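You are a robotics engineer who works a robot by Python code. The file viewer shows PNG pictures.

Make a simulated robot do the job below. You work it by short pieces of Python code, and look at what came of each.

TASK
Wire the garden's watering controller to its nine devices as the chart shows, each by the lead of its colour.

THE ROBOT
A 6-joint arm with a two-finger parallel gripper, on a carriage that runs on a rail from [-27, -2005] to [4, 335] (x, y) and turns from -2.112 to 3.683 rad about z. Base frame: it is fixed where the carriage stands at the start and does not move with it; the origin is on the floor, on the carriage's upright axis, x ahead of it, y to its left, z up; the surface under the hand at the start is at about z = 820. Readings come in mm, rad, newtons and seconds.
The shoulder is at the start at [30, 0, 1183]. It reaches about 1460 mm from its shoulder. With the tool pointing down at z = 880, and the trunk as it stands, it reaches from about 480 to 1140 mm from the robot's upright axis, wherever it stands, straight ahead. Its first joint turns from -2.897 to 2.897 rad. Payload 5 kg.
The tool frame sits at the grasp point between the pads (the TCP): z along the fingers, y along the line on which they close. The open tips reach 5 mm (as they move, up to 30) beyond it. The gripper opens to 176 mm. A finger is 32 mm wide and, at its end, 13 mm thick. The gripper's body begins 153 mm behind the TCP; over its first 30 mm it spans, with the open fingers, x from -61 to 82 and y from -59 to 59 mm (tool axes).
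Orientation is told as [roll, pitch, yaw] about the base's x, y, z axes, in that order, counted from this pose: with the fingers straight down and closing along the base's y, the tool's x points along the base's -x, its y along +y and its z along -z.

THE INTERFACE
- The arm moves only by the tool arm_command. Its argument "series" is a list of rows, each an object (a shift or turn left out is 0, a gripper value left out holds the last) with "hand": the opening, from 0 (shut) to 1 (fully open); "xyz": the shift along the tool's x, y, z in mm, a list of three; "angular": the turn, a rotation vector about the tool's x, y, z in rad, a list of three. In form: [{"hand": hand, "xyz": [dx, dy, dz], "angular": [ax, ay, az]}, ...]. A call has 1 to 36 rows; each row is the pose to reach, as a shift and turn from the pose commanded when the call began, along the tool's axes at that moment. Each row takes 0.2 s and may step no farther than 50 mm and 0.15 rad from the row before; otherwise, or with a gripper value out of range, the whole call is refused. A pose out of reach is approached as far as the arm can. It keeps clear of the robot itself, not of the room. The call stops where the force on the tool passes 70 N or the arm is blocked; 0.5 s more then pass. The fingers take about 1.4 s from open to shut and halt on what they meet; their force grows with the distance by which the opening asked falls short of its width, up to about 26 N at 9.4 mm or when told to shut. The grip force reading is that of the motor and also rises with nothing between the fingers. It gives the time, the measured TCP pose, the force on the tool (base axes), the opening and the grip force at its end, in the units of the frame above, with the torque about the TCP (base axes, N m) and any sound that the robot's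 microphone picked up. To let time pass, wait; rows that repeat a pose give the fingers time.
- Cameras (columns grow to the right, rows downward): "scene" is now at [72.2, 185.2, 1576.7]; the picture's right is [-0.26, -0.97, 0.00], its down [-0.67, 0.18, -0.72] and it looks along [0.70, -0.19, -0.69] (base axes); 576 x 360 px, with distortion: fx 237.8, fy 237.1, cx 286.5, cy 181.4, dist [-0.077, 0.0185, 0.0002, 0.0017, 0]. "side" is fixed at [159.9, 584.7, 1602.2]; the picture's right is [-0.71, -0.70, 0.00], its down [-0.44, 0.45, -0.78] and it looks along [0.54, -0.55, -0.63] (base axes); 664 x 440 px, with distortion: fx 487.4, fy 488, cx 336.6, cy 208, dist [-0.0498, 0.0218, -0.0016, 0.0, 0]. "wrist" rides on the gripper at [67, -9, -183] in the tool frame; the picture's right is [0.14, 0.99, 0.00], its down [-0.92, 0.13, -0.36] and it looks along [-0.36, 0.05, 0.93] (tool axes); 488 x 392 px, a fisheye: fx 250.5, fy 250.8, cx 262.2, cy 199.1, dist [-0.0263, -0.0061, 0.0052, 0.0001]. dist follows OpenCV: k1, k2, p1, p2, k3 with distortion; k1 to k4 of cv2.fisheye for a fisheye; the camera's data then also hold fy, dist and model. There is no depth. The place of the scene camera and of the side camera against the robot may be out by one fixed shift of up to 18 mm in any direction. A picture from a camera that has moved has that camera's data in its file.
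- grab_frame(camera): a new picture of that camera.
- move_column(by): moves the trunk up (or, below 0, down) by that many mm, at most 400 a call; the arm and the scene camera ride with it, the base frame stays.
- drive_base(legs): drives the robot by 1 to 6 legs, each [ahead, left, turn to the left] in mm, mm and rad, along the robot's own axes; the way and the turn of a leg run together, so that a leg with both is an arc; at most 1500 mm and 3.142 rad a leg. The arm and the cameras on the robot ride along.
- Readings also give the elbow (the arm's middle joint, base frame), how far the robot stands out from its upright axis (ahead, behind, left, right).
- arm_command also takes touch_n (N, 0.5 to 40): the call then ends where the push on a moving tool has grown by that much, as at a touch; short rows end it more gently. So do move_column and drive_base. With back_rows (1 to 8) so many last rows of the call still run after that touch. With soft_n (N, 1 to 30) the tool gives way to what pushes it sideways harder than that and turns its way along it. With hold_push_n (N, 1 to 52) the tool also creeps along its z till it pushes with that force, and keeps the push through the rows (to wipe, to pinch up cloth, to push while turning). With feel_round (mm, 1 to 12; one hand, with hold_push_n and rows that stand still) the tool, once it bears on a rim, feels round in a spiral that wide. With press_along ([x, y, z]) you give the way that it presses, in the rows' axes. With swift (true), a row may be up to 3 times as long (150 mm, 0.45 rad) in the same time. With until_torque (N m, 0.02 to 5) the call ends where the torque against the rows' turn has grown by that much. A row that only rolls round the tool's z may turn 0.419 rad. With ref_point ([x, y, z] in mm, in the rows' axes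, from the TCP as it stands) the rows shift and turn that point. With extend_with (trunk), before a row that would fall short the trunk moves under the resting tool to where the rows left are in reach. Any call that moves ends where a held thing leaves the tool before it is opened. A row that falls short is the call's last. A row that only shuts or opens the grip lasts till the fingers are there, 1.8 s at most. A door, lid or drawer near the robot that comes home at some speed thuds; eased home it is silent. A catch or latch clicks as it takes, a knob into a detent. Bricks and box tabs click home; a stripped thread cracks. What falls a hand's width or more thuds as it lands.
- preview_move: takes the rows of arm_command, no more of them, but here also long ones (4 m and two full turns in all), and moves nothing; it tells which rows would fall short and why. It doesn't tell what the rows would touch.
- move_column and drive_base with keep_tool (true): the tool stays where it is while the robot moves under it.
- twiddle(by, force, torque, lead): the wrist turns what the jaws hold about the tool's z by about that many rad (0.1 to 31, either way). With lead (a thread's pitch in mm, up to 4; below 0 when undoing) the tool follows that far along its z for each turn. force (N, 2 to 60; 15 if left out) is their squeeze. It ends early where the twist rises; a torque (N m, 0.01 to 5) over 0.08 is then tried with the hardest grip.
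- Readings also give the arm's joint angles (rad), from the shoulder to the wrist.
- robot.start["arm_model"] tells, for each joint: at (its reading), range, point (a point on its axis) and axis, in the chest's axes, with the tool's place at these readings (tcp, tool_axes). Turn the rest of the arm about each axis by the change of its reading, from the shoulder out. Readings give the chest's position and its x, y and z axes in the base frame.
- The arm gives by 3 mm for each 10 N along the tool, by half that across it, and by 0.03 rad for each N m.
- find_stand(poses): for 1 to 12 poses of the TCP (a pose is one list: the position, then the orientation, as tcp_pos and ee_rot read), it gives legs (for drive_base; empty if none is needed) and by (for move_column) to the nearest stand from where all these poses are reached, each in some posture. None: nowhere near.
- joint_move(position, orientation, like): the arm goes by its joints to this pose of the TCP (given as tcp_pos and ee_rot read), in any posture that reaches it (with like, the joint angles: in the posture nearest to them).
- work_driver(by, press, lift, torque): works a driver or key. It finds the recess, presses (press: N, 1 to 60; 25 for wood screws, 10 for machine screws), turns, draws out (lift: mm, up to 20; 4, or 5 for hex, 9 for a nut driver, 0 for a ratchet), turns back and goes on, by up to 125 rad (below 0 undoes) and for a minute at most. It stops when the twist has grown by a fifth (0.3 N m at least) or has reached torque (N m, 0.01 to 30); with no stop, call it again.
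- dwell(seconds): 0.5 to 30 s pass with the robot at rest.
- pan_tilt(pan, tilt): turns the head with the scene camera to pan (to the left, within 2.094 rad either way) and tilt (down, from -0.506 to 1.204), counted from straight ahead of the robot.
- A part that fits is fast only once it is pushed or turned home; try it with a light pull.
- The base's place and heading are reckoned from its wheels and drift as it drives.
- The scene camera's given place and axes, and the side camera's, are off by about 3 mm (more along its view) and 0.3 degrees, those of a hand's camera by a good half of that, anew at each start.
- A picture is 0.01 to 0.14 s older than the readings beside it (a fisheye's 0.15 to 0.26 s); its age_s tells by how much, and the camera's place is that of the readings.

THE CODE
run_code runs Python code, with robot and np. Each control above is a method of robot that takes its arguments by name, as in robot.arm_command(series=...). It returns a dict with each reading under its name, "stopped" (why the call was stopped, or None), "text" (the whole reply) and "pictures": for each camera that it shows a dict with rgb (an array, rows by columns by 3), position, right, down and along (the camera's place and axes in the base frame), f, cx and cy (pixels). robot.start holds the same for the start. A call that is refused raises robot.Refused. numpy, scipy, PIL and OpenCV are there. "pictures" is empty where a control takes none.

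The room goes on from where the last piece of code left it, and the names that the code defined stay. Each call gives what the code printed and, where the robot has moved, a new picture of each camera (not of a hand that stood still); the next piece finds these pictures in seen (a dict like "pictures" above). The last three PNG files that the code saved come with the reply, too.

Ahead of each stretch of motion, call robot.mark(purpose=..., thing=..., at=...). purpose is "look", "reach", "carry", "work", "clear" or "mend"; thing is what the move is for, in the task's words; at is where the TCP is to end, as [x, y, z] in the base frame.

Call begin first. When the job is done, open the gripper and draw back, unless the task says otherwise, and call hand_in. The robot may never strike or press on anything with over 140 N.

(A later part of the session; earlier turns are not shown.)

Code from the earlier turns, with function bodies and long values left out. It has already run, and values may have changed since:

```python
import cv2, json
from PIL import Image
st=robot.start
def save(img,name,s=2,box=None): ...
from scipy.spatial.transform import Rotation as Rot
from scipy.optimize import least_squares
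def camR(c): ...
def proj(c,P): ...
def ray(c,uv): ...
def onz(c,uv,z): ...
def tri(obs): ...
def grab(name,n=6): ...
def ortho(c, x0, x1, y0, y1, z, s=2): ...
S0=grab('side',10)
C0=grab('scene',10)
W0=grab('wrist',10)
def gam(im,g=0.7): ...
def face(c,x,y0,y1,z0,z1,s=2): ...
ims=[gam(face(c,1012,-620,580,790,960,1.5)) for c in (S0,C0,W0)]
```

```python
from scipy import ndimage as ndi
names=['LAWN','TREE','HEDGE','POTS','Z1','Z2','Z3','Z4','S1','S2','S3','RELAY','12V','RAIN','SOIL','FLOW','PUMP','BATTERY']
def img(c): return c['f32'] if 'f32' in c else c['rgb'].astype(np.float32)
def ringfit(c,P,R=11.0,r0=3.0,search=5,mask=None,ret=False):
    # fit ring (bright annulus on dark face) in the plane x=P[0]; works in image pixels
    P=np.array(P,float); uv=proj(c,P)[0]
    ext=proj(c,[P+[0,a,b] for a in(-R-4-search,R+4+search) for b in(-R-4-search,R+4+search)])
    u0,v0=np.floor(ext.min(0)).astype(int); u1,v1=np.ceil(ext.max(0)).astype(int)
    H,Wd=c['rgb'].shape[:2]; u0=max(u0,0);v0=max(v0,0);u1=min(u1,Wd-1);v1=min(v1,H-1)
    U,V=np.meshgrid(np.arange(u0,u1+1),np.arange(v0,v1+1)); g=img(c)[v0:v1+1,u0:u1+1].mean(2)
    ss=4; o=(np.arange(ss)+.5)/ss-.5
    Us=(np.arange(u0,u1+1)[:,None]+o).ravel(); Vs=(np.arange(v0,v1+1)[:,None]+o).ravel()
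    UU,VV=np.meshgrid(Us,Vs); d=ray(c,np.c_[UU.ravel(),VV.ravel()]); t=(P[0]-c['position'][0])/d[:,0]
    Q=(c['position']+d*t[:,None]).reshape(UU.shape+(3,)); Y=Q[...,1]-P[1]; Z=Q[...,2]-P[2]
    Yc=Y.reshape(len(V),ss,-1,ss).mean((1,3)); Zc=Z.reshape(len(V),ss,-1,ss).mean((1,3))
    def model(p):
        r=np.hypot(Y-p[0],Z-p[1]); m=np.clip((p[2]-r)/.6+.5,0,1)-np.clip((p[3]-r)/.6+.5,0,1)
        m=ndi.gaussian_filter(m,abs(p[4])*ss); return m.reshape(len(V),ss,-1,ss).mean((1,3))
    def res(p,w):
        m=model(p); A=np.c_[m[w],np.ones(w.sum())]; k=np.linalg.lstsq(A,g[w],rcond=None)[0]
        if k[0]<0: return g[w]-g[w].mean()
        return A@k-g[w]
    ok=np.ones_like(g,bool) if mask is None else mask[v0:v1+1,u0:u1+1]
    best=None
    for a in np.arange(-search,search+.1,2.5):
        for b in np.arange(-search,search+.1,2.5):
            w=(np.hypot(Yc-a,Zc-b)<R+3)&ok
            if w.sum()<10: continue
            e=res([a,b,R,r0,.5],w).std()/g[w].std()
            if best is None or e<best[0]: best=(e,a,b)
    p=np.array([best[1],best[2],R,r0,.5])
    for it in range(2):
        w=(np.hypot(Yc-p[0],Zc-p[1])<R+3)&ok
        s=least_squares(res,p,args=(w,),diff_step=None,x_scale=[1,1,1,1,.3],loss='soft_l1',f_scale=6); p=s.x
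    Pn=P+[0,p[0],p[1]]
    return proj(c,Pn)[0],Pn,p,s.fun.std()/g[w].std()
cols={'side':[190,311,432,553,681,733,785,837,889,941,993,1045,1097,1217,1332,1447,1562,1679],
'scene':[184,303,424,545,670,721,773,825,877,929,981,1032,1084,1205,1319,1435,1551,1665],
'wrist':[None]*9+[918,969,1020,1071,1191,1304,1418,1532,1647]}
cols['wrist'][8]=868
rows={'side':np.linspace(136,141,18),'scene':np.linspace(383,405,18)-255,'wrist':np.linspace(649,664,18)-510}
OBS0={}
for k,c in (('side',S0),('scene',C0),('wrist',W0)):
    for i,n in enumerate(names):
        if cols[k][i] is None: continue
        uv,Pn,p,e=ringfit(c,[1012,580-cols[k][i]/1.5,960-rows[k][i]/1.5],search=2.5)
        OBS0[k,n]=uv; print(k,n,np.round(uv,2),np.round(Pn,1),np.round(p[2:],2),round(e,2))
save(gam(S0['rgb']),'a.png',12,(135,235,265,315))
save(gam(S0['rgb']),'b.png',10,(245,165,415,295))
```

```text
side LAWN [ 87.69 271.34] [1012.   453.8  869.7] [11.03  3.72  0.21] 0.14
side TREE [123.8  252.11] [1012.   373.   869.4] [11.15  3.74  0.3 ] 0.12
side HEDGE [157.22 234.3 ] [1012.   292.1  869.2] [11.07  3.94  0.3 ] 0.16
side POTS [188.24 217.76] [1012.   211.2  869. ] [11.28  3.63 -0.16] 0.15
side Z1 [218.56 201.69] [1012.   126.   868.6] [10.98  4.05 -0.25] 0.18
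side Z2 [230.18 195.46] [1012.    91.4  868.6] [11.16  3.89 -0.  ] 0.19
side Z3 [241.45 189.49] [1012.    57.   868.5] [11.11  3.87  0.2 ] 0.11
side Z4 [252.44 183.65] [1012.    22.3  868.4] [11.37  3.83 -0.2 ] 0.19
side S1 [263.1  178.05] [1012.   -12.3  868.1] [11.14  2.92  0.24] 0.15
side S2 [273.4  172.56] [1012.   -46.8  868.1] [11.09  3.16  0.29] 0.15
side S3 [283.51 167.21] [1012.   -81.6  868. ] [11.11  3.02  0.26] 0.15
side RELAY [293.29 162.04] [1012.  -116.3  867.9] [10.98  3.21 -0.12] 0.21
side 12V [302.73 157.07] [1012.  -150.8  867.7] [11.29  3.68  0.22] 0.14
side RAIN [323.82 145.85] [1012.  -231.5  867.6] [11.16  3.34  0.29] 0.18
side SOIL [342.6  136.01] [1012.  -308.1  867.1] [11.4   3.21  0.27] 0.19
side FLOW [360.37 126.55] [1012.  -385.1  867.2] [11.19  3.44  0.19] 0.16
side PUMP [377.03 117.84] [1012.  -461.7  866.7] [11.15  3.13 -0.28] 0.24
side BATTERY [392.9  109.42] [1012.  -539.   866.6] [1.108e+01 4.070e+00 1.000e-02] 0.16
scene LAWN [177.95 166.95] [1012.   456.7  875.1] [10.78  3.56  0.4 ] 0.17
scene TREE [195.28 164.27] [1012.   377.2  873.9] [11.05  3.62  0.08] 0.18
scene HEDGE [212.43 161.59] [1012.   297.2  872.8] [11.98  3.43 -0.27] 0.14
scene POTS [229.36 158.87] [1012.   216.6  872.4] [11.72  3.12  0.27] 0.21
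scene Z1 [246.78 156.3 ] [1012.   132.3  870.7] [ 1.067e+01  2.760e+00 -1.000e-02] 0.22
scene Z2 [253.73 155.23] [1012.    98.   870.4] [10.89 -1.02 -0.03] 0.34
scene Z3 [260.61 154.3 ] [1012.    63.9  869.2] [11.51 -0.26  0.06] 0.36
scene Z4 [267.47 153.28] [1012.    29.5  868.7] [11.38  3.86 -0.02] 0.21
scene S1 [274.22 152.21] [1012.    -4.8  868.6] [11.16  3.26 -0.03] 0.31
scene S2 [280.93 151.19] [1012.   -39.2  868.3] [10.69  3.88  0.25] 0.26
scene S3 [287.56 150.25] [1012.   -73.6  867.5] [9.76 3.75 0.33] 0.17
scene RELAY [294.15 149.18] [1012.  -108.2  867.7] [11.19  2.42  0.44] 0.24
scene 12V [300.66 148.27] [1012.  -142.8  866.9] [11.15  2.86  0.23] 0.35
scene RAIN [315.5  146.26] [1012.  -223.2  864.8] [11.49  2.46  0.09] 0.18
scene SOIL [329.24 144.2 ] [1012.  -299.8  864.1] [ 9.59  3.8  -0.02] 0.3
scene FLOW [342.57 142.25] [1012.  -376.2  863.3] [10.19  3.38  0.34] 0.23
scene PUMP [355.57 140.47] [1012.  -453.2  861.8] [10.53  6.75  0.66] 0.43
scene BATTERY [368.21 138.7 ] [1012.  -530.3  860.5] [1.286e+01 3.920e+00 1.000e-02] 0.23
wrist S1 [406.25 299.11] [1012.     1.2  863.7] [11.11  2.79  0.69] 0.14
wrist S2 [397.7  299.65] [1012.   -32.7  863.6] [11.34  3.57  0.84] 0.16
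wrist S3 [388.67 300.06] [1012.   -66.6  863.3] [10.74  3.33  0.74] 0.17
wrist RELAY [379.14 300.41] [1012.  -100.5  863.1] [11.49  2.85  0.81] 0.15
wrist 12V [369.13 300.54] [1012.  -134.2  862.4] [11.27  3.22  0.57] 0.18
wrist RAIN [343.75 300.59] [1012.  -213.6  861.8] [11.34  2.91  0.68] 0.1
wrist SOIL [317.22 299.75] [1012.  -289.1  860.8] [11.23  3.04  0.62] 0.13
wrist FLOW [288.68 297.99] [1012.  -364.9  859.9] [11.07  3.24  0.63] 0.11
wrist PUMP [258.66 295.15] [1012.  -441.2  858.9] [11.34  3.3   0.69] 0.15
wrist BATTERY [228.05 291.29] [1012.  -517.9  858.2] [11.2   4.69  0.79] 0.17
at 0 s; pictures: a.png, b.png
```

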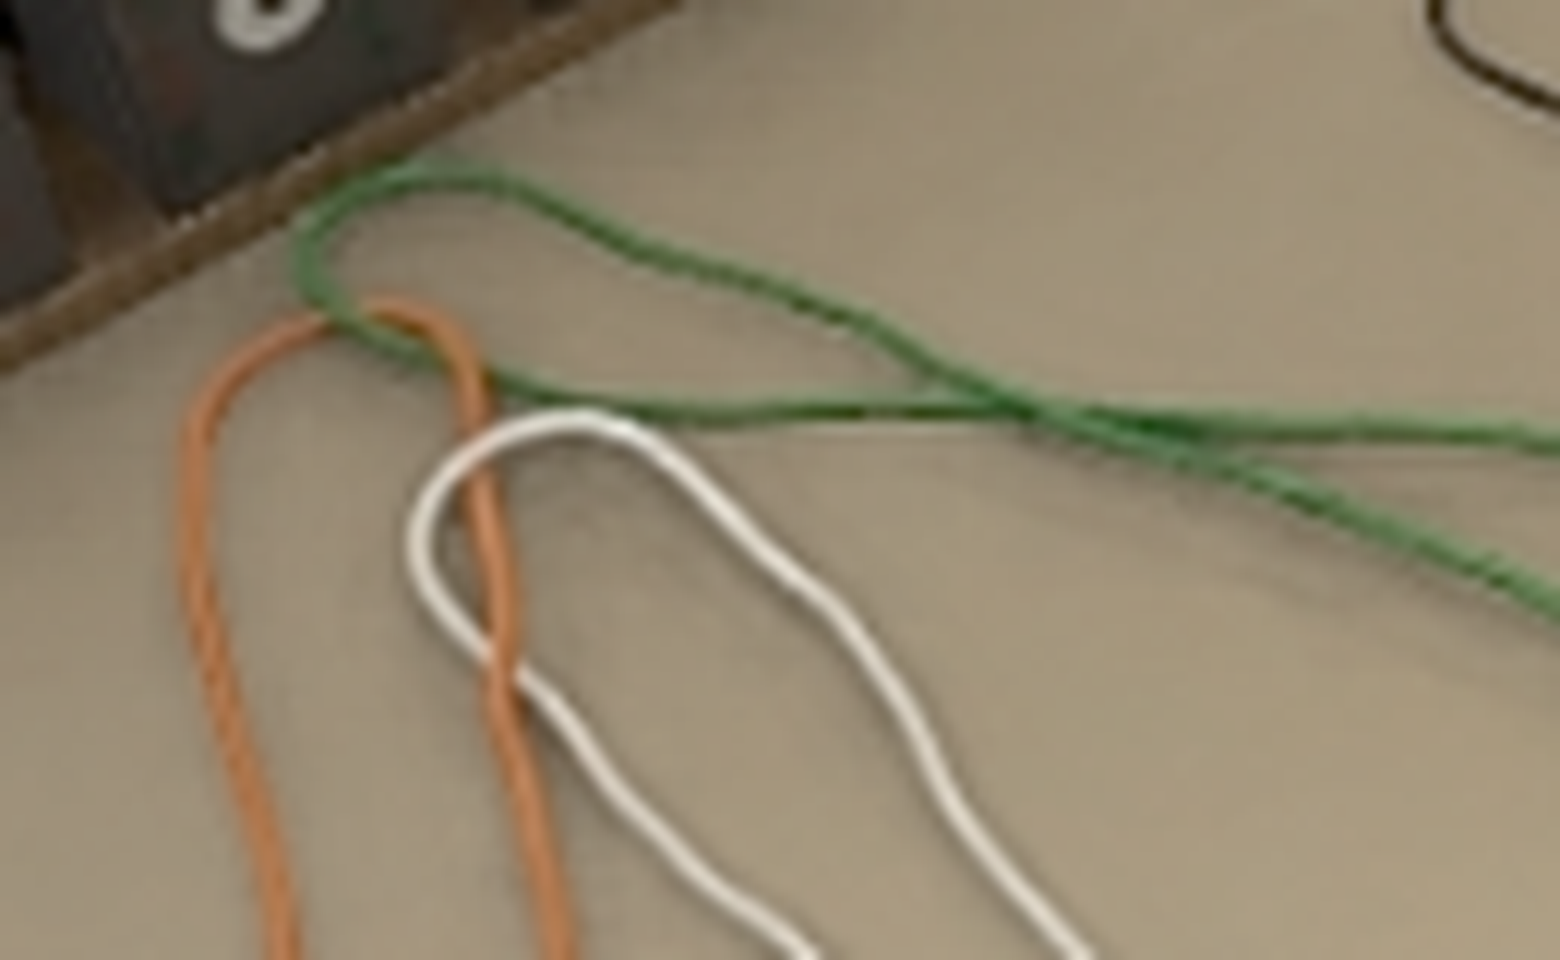

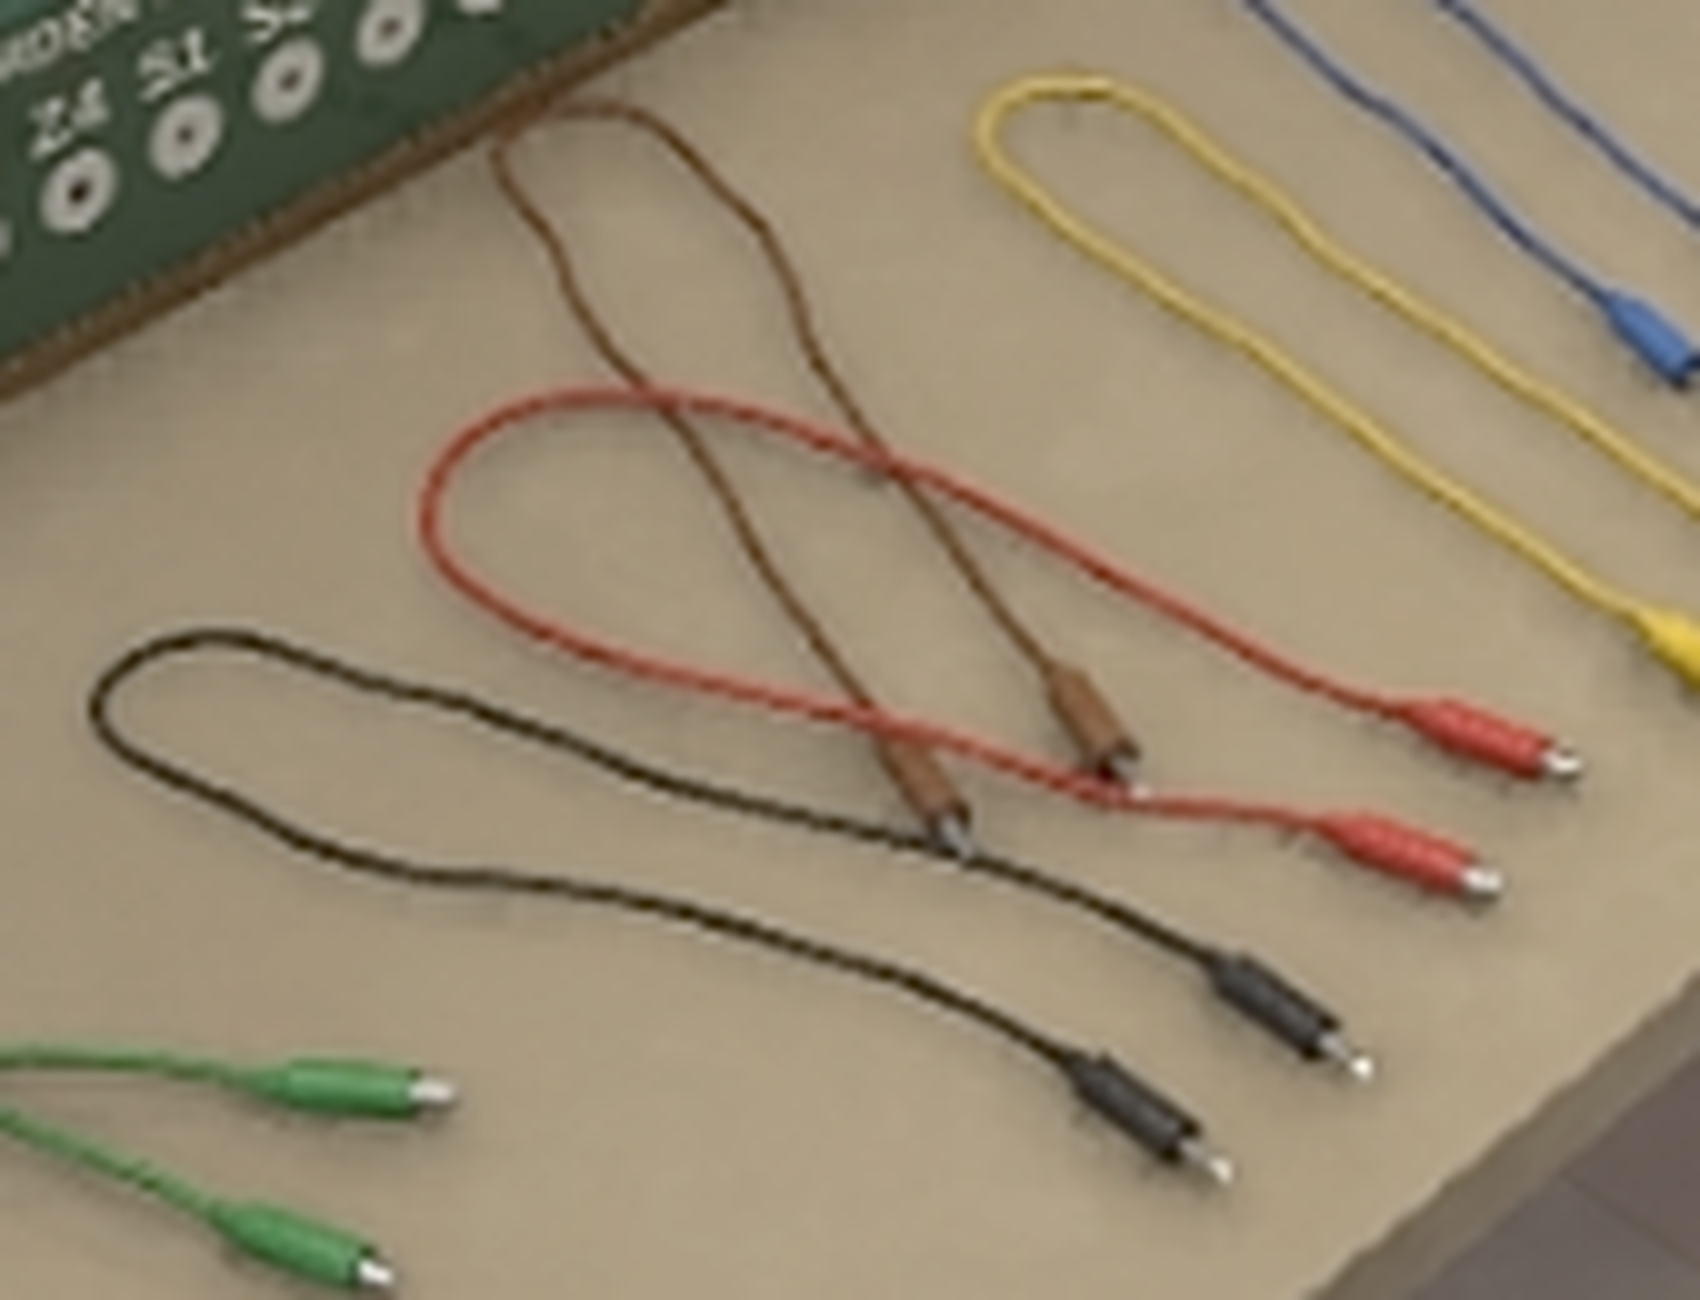

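```python
def corr(c,dp,dr):
    c2=dict(c); R=Rot.from_rotvec(dr).as_matrix()
    c2['position']=c['position']+dp
    for k in('right','down','along'): c2[k]=R@c[k]
    return c2
def rowpts(p):
    x0,y0,z0,a,g1,g2,sv,sc,sd=p
    s=np.r_[4*sc+g1+sv*np.arange(3,-1,-1),sc*np.arange(4,-5,-1),-4*sc-g2-sd*np.arange(5)]
    return np.stack([x0-s*np.sin(a),y0+s*np.cos(a),np.full(18,z0)],1)
def f(p):
    Pn=rowpts(p[:9]); sh=p[9:12]; r=[]
    cams={'side':corr(S0,sh+p[12:15],p[15:18]),'scene':corr(C0,sh+p[18:21],p[21:24]),'wrist':corr(W0,p[24:27],p[27:30])}
    for (k,n),uv in OBS0.items(): r+=list((proj(cams[k],Pn[names.index(n)])[0]-uv)/0.1)
    r+=list(sh/8)+list(p[12:15]/2.5)+list(p[15:18]/.004)+list(p[18:21]/2.5)+list(p[21:24]/.004)+list(p[24:27]/1.5)+list(p[27:30]/.003)
    return np.array(r)
p0=np.r_[1012,0,865,0,84,80,80,34,76,np.zeros(21)]
s=least_squares(f,p0,x_scale='jac'); np.set_printoptions(suppress=True,precision=3,linewidth=160)
print(s.x, s.fun.std()); print(np.sqrt(np.diag(np.linalg.inv(s.jac.T@s.jac)))[:12])
SOCK=dict(zip(names,rowpts(s.x[:9]))); BA0=s.x
for n in names: print(n,SOCK[n])
Sc=corr(S0,s.x[9:12]+s.x[12:15],s.x[15:18]); Cc=corr(C0,s.x[9:12]+s.x[18:21],s.x[21:24]); Wc=corr(W0,s.x[24:27],s.x[27:30])
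# chart corners, table corner, controller top
print('chart TR',tri([(Sc,(20+972/4-.5,58/4-.5)),(Cc,(120+927/5-.5,60+46/5-.5))]))
print('chart TL',tri([(Sc,(20+362/4-.5,238/4-.5)),(Cc,(120+494/5-.5,60+88/5-.5))]))
print('chart BL',tri([(Sc,(20+588/4-.5,738/4-.5)),(Cc,(120+549/5-.5,60+405/5-.5))]))
print('table corner',tri([(Sc,(531,165.5)),(Cc,(120+1573/5-.5,60+696/5-.5)),(Wc,(603/3-.5,293/3-.5))]))
for pose in ([985,456,890,0,0,0],[985,-518,890,0,0,0],[950,-518,960,0,0,0],[630,-466,850,0,0,3.1],[640,0,850,0,0,3.14],[640,44,850,0,0,3.14],[645,-57,850,0,0,-2.85]):
    print(pose,robot.find_stand(poses=[pose])['text'])
```

```text
[1006.941   -2.127  870.142   -0.012   83.831   78.704   79.826   33.909   74.778    6.174    0.32    -5.77     1.4      0.777   -0.688    0.005   -0.001
   -0.003   -0.798   -0.746    0.125   -0.003    0.001    0.003   -0.217   -0.011    0.203    0.003    0.       0.001] 0.38287932959482374
[3.666 3.481 3.836 0.003 0.579 0.545 0.525 0.217 0.514 4.322 6.056 4.114]
LAWN [1012.45   456.784  870.142]
TREE [1011.492  376.964  870.142]
HEDGE [1010.533  297.143  870.142]
POTS [1009.575  217.322  870.142]
Z1 [1008.569  133.498  870.142]
Z2 [1008.162   99.591  870.142]
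Z3 [1007.755   65.685  870.142]
Z4 [1007.348   31.779  870.142]
S1 [1006.941   -2.127  870.142]
S2 [1006.533  -36.033  870.142]
S3 [1006.126  -69.94   870.142]
RELAY [1005.719 -103.846  870.142]
12V [1005.312 -137.752  870.142]
RAIN [1004.368 -216.45   870.142]
SOIL [1003.47  -291.222  870.142]
FLOW [1002.572 -365.995  870.142]
PUMP [1001.675 -440.767  870.142]
BATTERY [1000.777 -515.54   870.142]
chart TR (array([1223.131, -213.774, 1183.972]), [array([-0.05, -0.23]), array([0.01, 0.12])])
chart TL (array([1237.028,  202.704, 1180.184]), [array([0.2 , 0.71]), array([ 0.  , -0.36])])
chart BL (array([1115.035,  203.19 ,  905.033]), [array([0.01, 0.03]), array([ 0.02, -0.02])])
table corner (array([ 572.437, -619.047,  814.334]), [array([ 0.17, -0.69]), array([-0.36,  0.41]), array([-0.21, -0.02])])
[985, 456, 890, 0, 0, 0] legs: [[3.8, 287.0, 0.0]]
by: 0.0
[985, -518, 890, 0, 0, 0] legs: [[-4.2, -312.9, 0.0]]
by: 0.0
[950, -518, 960, 0, 0, 0] legs: [[-4.2, -312.9, 0.0]]
by: 0.0
[630, -466, 850, 0, 0, 3.1] legs: []
by: 0.0
[640, 0, 850, 0, 0, 3.14] legs: []
by: 100.0
[640, 44, 850, 0, 0, 3.14] legs: []
by: 0.0
[645, -57, 850, 0, 0, -2.85] legs: []
by: 0.0
at 0 s; pictures: scene, wrist, side
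```

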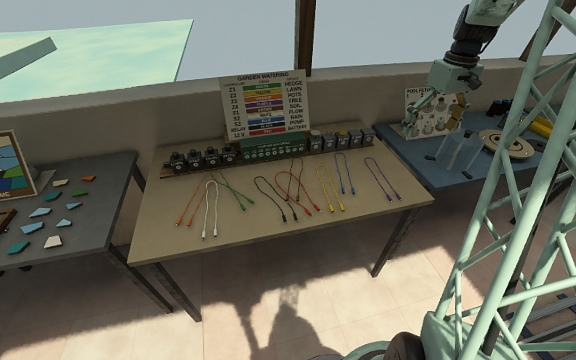

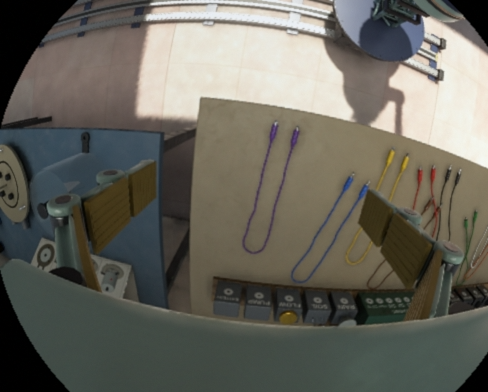

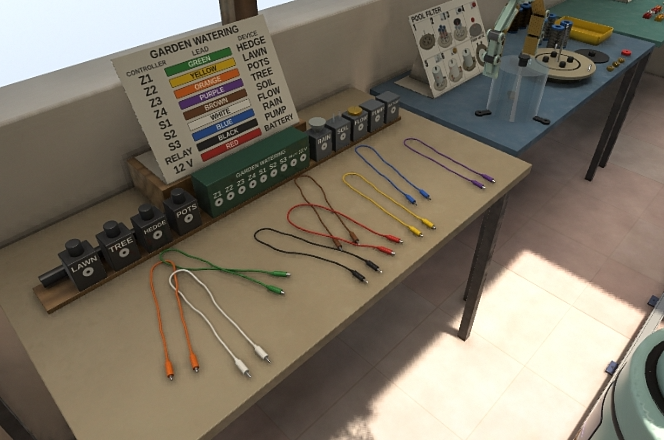

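```python
from scipy.interpolate import CubicSpline, PchipInterpolator
R0=np.diag([-1.,1,-1])
def Rof(rot): return Rot.from_euler('xyz',rot).as_matrix()@R0
class St: pass
G=St(); G.p=np.array(st['tcp_pos']); G.yaw=0.001; G.hand=1.0; G.last=st
def mkrows(path,p0=None,yaw0=None):
    p0=G.p if p0 is None else p0; yaw0=G.yaw if yaw0 is None else yaw0
    R=Rof([0,0,yaw0]); rows=[]
    for q in path:
        rows.append({'xyz':[float(v) for v in R.T@(np.array(q[:3])-p0)],'angular':[0,0,float(-(q[3]-yaw0))],'hand':float(np.clip(q[4],0,1))})
    return rows
def prev(ps):
    r=robot.preview_move(series=mkrows([list(q)+[G.hand] for q in ps])); return r['text']
for ps in ([[985,456,892,0]],[[985,-518,892,0]],[[950,-518,950,0]],[[950,456,950,0]],[[985,-441,892,0]],[[985,377,892,0]],
  [[630,-466,1000,-1.6],[630,-466,850,-3.19]],
  [[640,0,1000,1.5],[640,0,850,3.14]],[[640,44,1000,1.5],[640,44,850,3.14]],[[640,44,1000,1.5],[640,44,850,3.05]],[[640,0,1000,1.5],[640,0,850,2.98]]):
    print(ps,prev(ps))
```

```text
[[985, 456, 892, 0]] every row is in reach
[[985, -518, 892, 0]] every row is in reach
[[950, -518, 950, 0]] every row is in reach
[[950, 456, 950, 0]] every row is in reach
[[985, -441, 892, 0]] every row is in reach
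[[985, 377, 892, 0]] every row is in reach
[[630, -466, 1000, -1.6], [630, -466, 850, -3.19]] every row is in reach
[[640, 0, 1000, 1.5], [640, 0, 850, 3.14]] every row is in reach
[[640, 44, 1000, 1.5], [640, 44, 850, 3.14]] every row is in reach
[[640, 44, 1000, 1.5], [640, 44, 850, 3.05]] every row is in reach
[[640, 0, 1000, 1.5], [640, 0, 850, 2.98]] every row is in reach
at 0 s; pictures: scene, wrist, side
```

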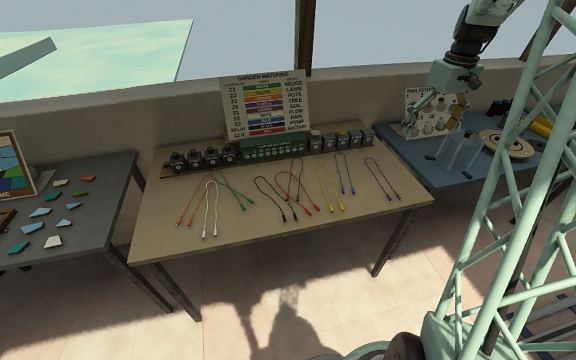

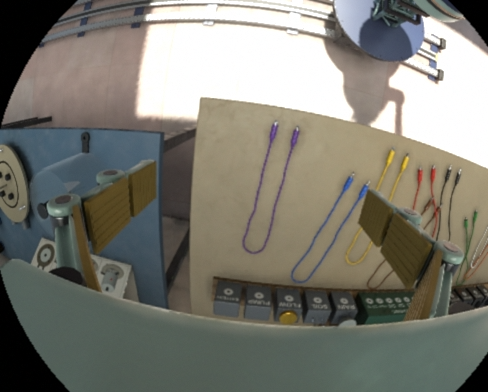

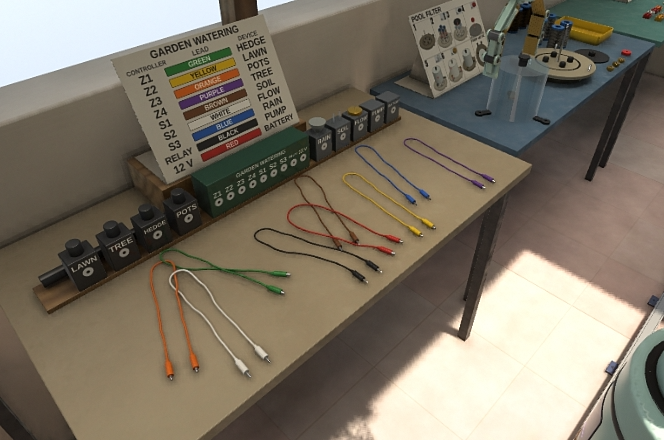

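```python
for y in (3.0,3.1,3.2,3.3,3.5,-3.1,-3.2,-3.4):
    print(y,prev([[640,0,1000,y*k/8] for k in range(1,9)]+[[640,0,850,y]]))
```

```text
3.0 every row is in reach
3.1 every row is in reach
3.2 would fall short: row 8, 9 (row 8: joint 6 at its end (1 is at the shoulder); short by 1.0 mm and 0.14 rad; the last pose is in reach with the trunk moved by 50.0 mm; with extend_with the robot looks for a place from which the rows are in reach)
3.3 would fall short: row 8, 9 (row 8: joint 6 at its end (1 is at the shoulder); short by 1.0 mm and 0.227 rad; another posture of the arm reaches the last pose; with extend_with the robot looks for a place from which the rows are in reach)
3.5 would fall short: row 8, 9 (row 8: joint 6 at its end (1 is at the shoulder); short by 2.0 mm and 0.419 rad; another posture of the arm reaches the last pose; with extend_with the robot looks for a place from which the rows are in reach)
-3.1 every row is in reach
-3.2 would fall short: row 8, 9 (row 8: joint 6 at its end (1 is at the shoulder); short by 1.0 mm and 0.14 rad; the last pose is in reach with the trunk moved by 50.0 mm; with extend_with the robot looks for a place from which the rows are in reach)
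-3.4 would fall short: row 8, 9 (row 8: joint 6 at its end (1 is at the shoulder); short by 3.0 mm and 0.297 rad; another posture of the arm reaches the last pose; with extend_with the robot looks for a place from which the rows are in reach)
at 0 s; pictures: scene, wrist, side
```

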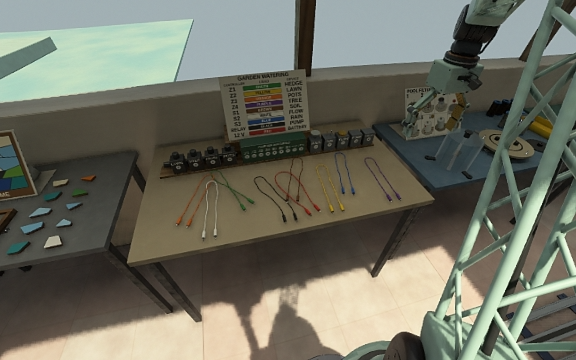

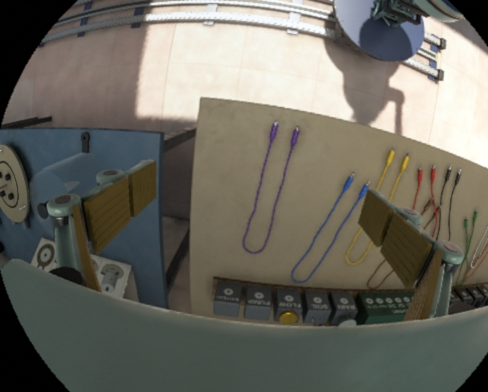

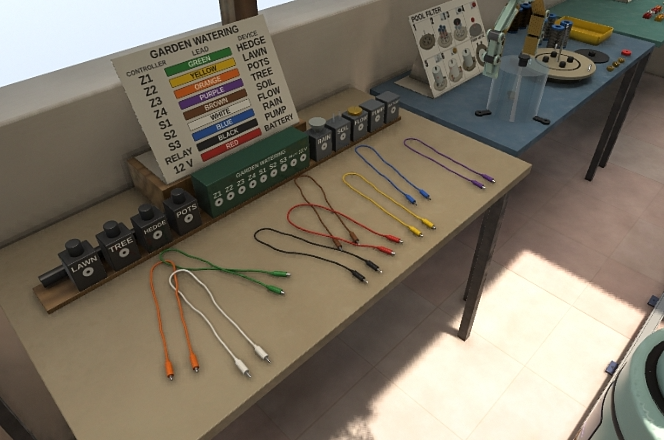

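```python
def gridview(c,x0,x1,y0,y1,z,s,step=20,g=.7):
    im=np.ascontiguousarray(gam(ortho(c,x0,x1,y0,y1,z,s),g)); ov=im.copy()
    for x in np.arange(np.ceil(x0/step)*step,x1,step):
        r=int(round((x1-x)*s)); cv2.line(ov,(0,r),(im.shape[1],r),(0,255,255),1)
    for y in np.arange(np.ceil(y0/step)*step,y1,step):
        r=int(round((y1-y)*s)); cv2.line(ov,(r,0),(r,im.shape[0]),(0,255,255),1)
    im=cv2.addWeighted(im,.75,ov,.25,0)
    for x in np.arange(np.ceil(x0/step)*step,x1,step): cv2.putText(im,str(int(x)),(2,int((x1-x)*s)-2),0,.42,(0,0,140),1,cv2.LINE_AA)
    for y in np.arange(np.ceil(y0/step)*step,y1,step): cv2.putText(im,str(int(y)),(int((y1-y)*s)+2,12),0,.42,(0,0,140),1,cv2.LINE_AA)
    return im
Image.fromarray(np.hstack([gridview(c,690,810,120,240,826,5) for c in (Sc,Cc,Wc)])).save('a.png')
Image.fromarray(np.hstack([gridview(c,580,700,-500,-380,826,5) for c in (Sc,Cc,Wc)])).save('b.png')
```

```text
at 0 s; pictures: a.png, b.png
```

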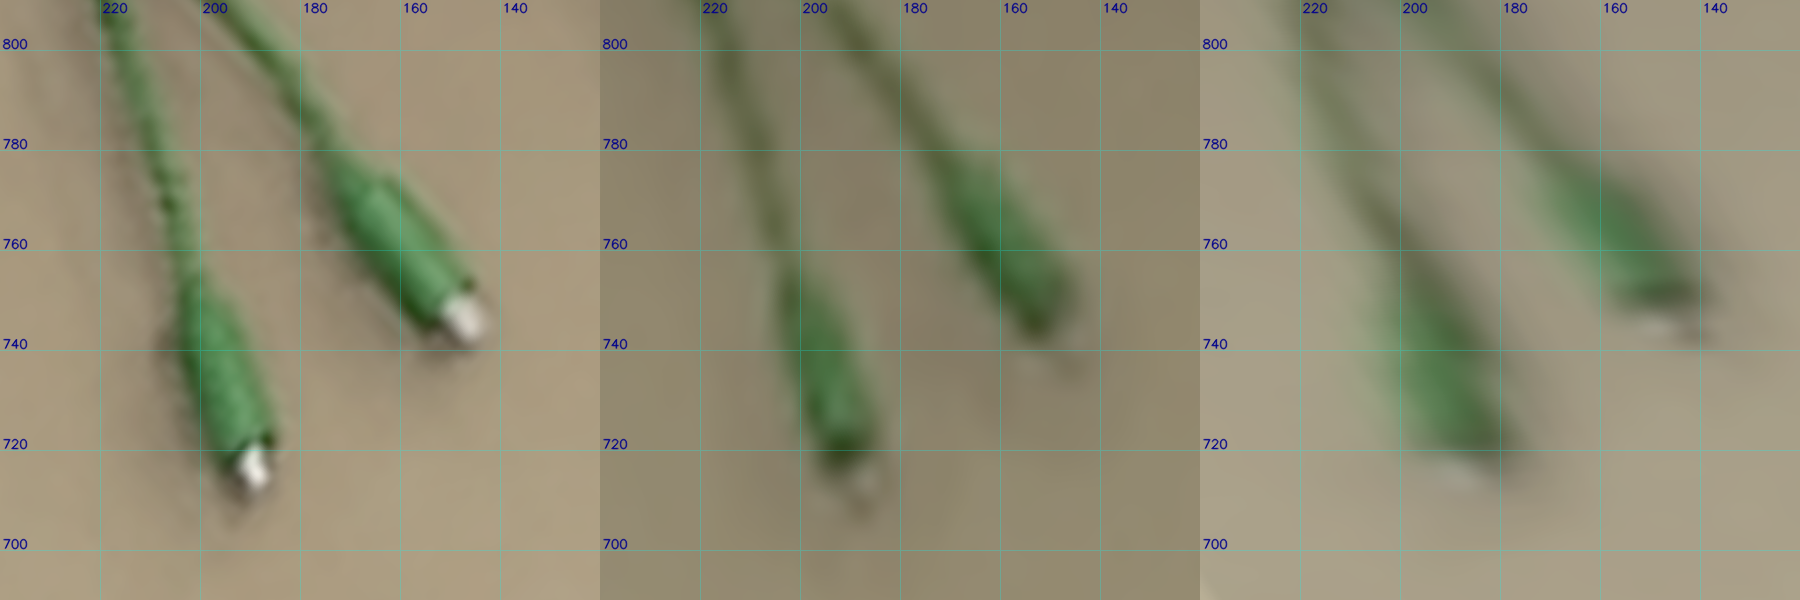

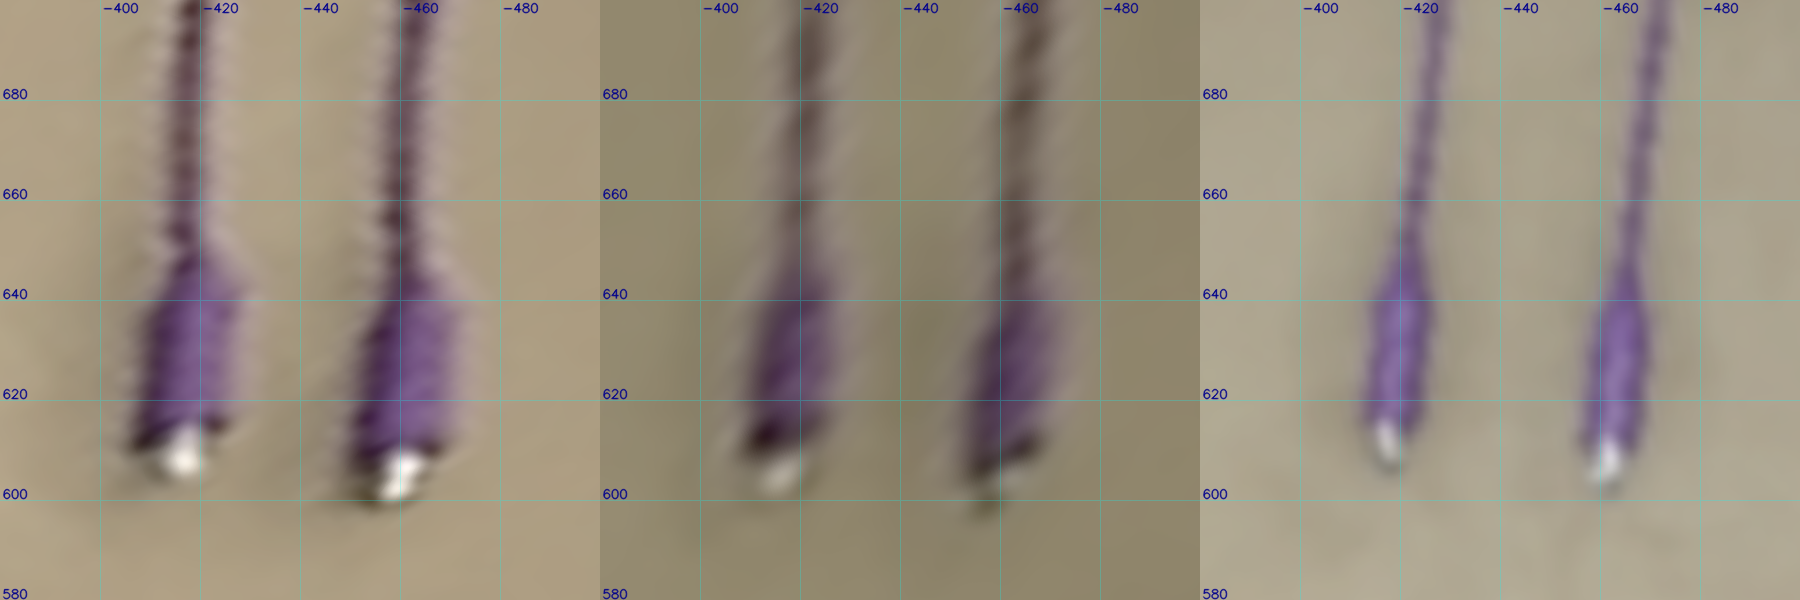

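```python
def plan(wps,vmax=46,wmax=0.145,ease=0.25,nmin=3):
    # wps: rows [x,y,z,yaw,hand]; start = commanded pose
    W=np.array([list(G.p)+[G.yaw,G.hand]]+[list(w) for w in wps],float)
    d=np.maximum(np.linalg.norm(np.diff(W[:,:3],axis=0),axis=1)/vmax,np.abs(np.diff(W[:,3]))/wmax)+1e-3
    t=np.r_[0,np.cumsum(d)]; sp=PchipInterpolator(t,W) ; tt=np.linspace(0,t[-1],2000); Q=sp(tt)
    ds=np.maximum(np.linalg.norm(np.diff(Q[:,:3],axis=0),axis=1)/vmax,np.abs(np.diff(Q[:,3]))/wmax)+1e-9
    sarr=np.r_[0,np.cumsum(ds)]; L=sarr[-1]
    n=max(nmin,int(np.ceil(L)))
    while True:
        w=np.minimum(1,np.minimum((np.arange(n)+.8)/2.0,(n-np.arange(n)-.45)/2.4)); 
        if L/w.sum()<=1.0: break
        n+=1
    sk=np.cumsum(w)/w.sum()*L
    return sp(np.interp(sk,sarr,tt))
KEYS=['clock','tcp_pos','ee_rot','force','torque','finger_gap','grasp_force','stopped']
def show(r):
    print({k:r.get(k) for k in KEYS}); 
    ex=[l for l in r['text'].split('\n') if not any(l.startswith(k) for k in KEYS+['joint angles','elbow','trunk','robot x','stands','chest','head'])]
    if ex: print('  ',ex)
LOG=[]
def run(path,quiet=False,**kw):
    path=np.array(path,float)
    for i in range(0,len(path),36):
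        seg=path[i:i+36]
        r=robot.arm_command(series=mkrows(seg),**kw); G.last=r; LOG.append((seg.copy(),kw,{k:v for k,v in r.items() if k!='pictures'}))
        G.hand=float(seg[-1,4])
        if r['stopped'] or 'hold_push_n' in kw:
            G.p=np.array(r['tcp_pos']); G.yaw=G.yaw+ (r['ee_rot'][2]-G.yaw+np.pi)%(2*np.pi)-np.pi if False else float(seg[-1,3]); 
            if not quiet: show(r)
            return r
        G.p=seg[-1,:3].copy(); G.yaw=float(seg[-1,3])
    if not quiet: show(r); print('   cmd',G.p,round(G.yaw,3),'err',np.array(r['tcp_pos'])-G.p,'q',r['joint angles'],'chest',r['chest position'])
    return r
path=plan([[740,-60,1010,-1.7,0.2],[766,161,915,-2.53,0.2]])
print(len(path),prev(path[:,:4].tolist()))
robot.mark(purpose='reach',thing="green lead's first plug",at=[766,161,915])
r=run(path)
W1=grab('wrist'); S1=grab('side')
save(gam(W1['rgb']),'a.png',3); save(gam(S1['rgb']),'b.png',5,(170,100,390,330))
```

```text
20 every row is in reach
{'clock': 4.5, 'tcp_pos': [769.0, 158.3, 916.7], 'ee_rot': [0.002, -0.004, -2.528], 'force': [-0.5, -0.1, 0.3], 'torque': [0.02, -0.04, 0.01], 'finger_gap': 35.1, 'grasp_force': 0.1, 'stopped': None}
   ["joints allow a turn about the tool's z of: [0.175, -5.76]"]
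   cmd [766. 161. 915.] -2.53 err [ 3.  -2.7  1.7] q [-0.213, 0.747, 0.0, 1.852, -0.003, 0.545, 2.745] chest [-0.7, -0.3, 1182.9]
at 4 s; pictures: scene, wrist, side, a.png, b.png
```

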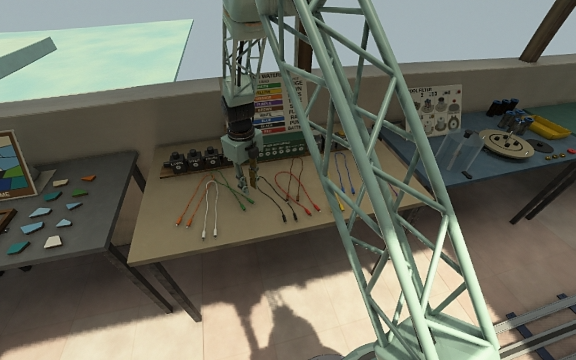

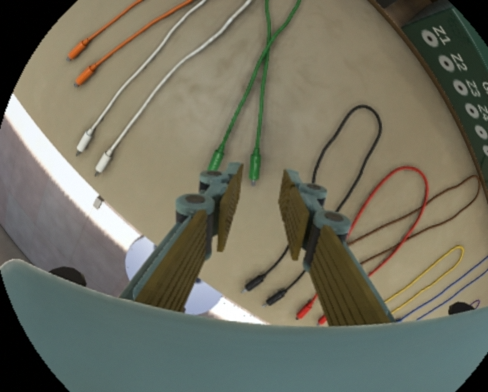

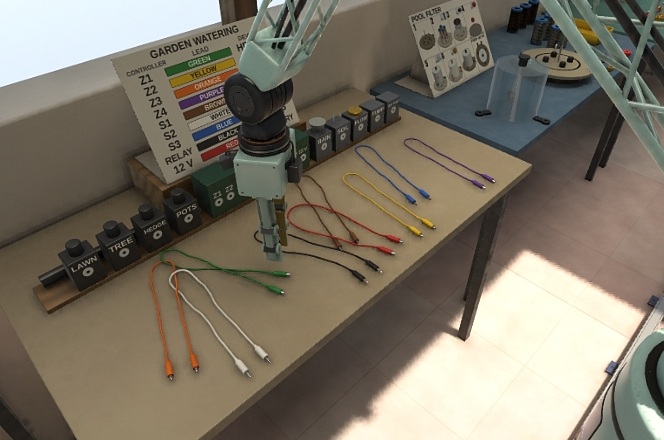

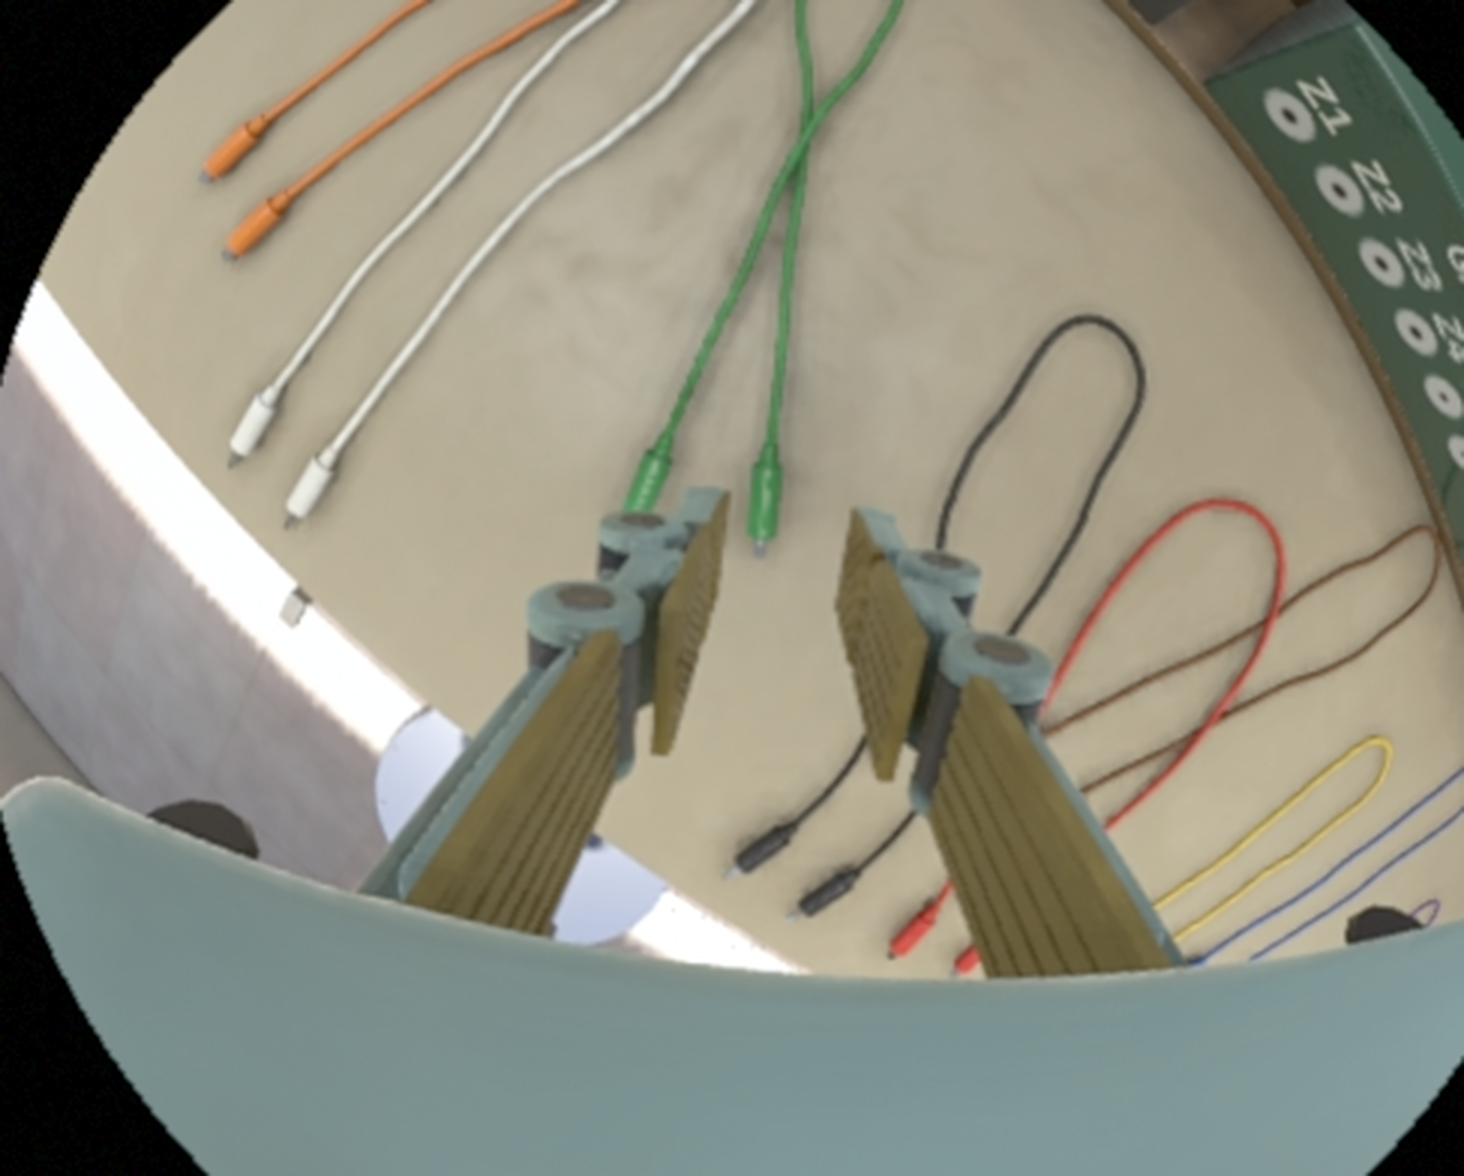

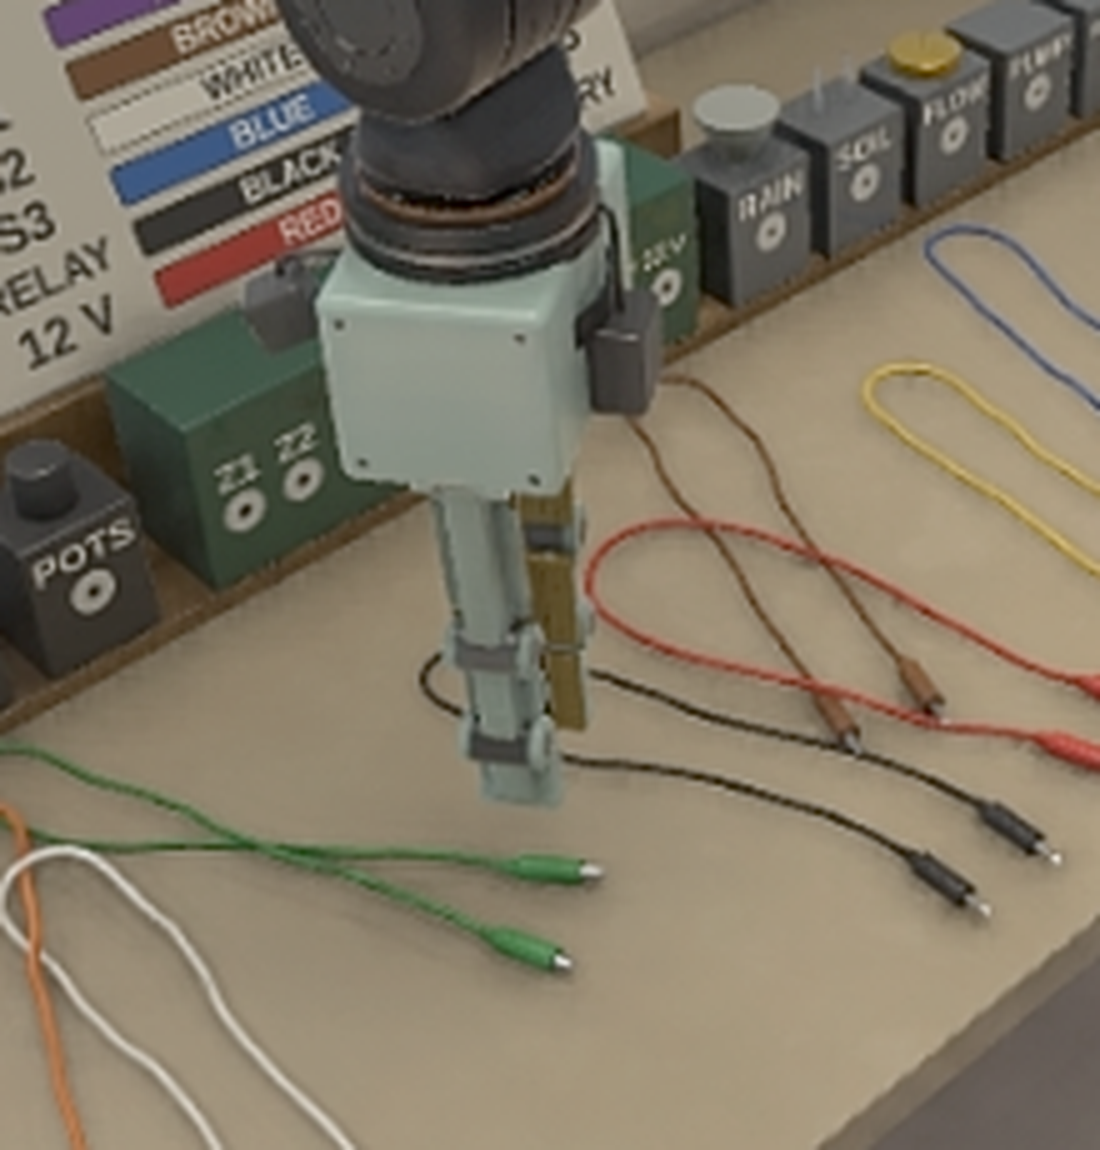

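```python
def tooloff(c,r):
    R=Rof(r['ee_rot']); c2=dict(c); c2['position']=R.T@(c['position']-np.array(r['tcp_pos']))
    for k in('right','down','along'): c2[k]=R.T@c[k]
    return c2
Wt=tooloff(W1,r); print(Wt['position'],camR(Wt)); Wt0=tooloff(W0,st); print(Wt0['position'],camR(Wt0))
save(gam(W1['rgb']),'a.png',10,(170,135,360,275))
save(gam(S1['rgb']),'b.png',14,(245,190,315,300))
Image.fromarray(np.hstack([gridview(W1,720,810,120,210,826,8,10),gridview(corr(S1,BA0[9:12]+BA0[12:15],BA0[15:18]),720,810,120,210,826,8,10)])).save('c.png')
```

```text
[  66.818   -9.922 -181.289] [[ 0.137  0.991  0.   ]
 [-0.923  0.128 -0.362]
 [-0.359  0.05   0.932]]
[  67.21   -10.433 -182.7  ] [[ 0.138  0.99  -0.   ]
 [-0.923  0.128 -0.362]
 [-0.359  0.05   0.932]]
at 4 s; pictures: a.png, b.png, c.png
```

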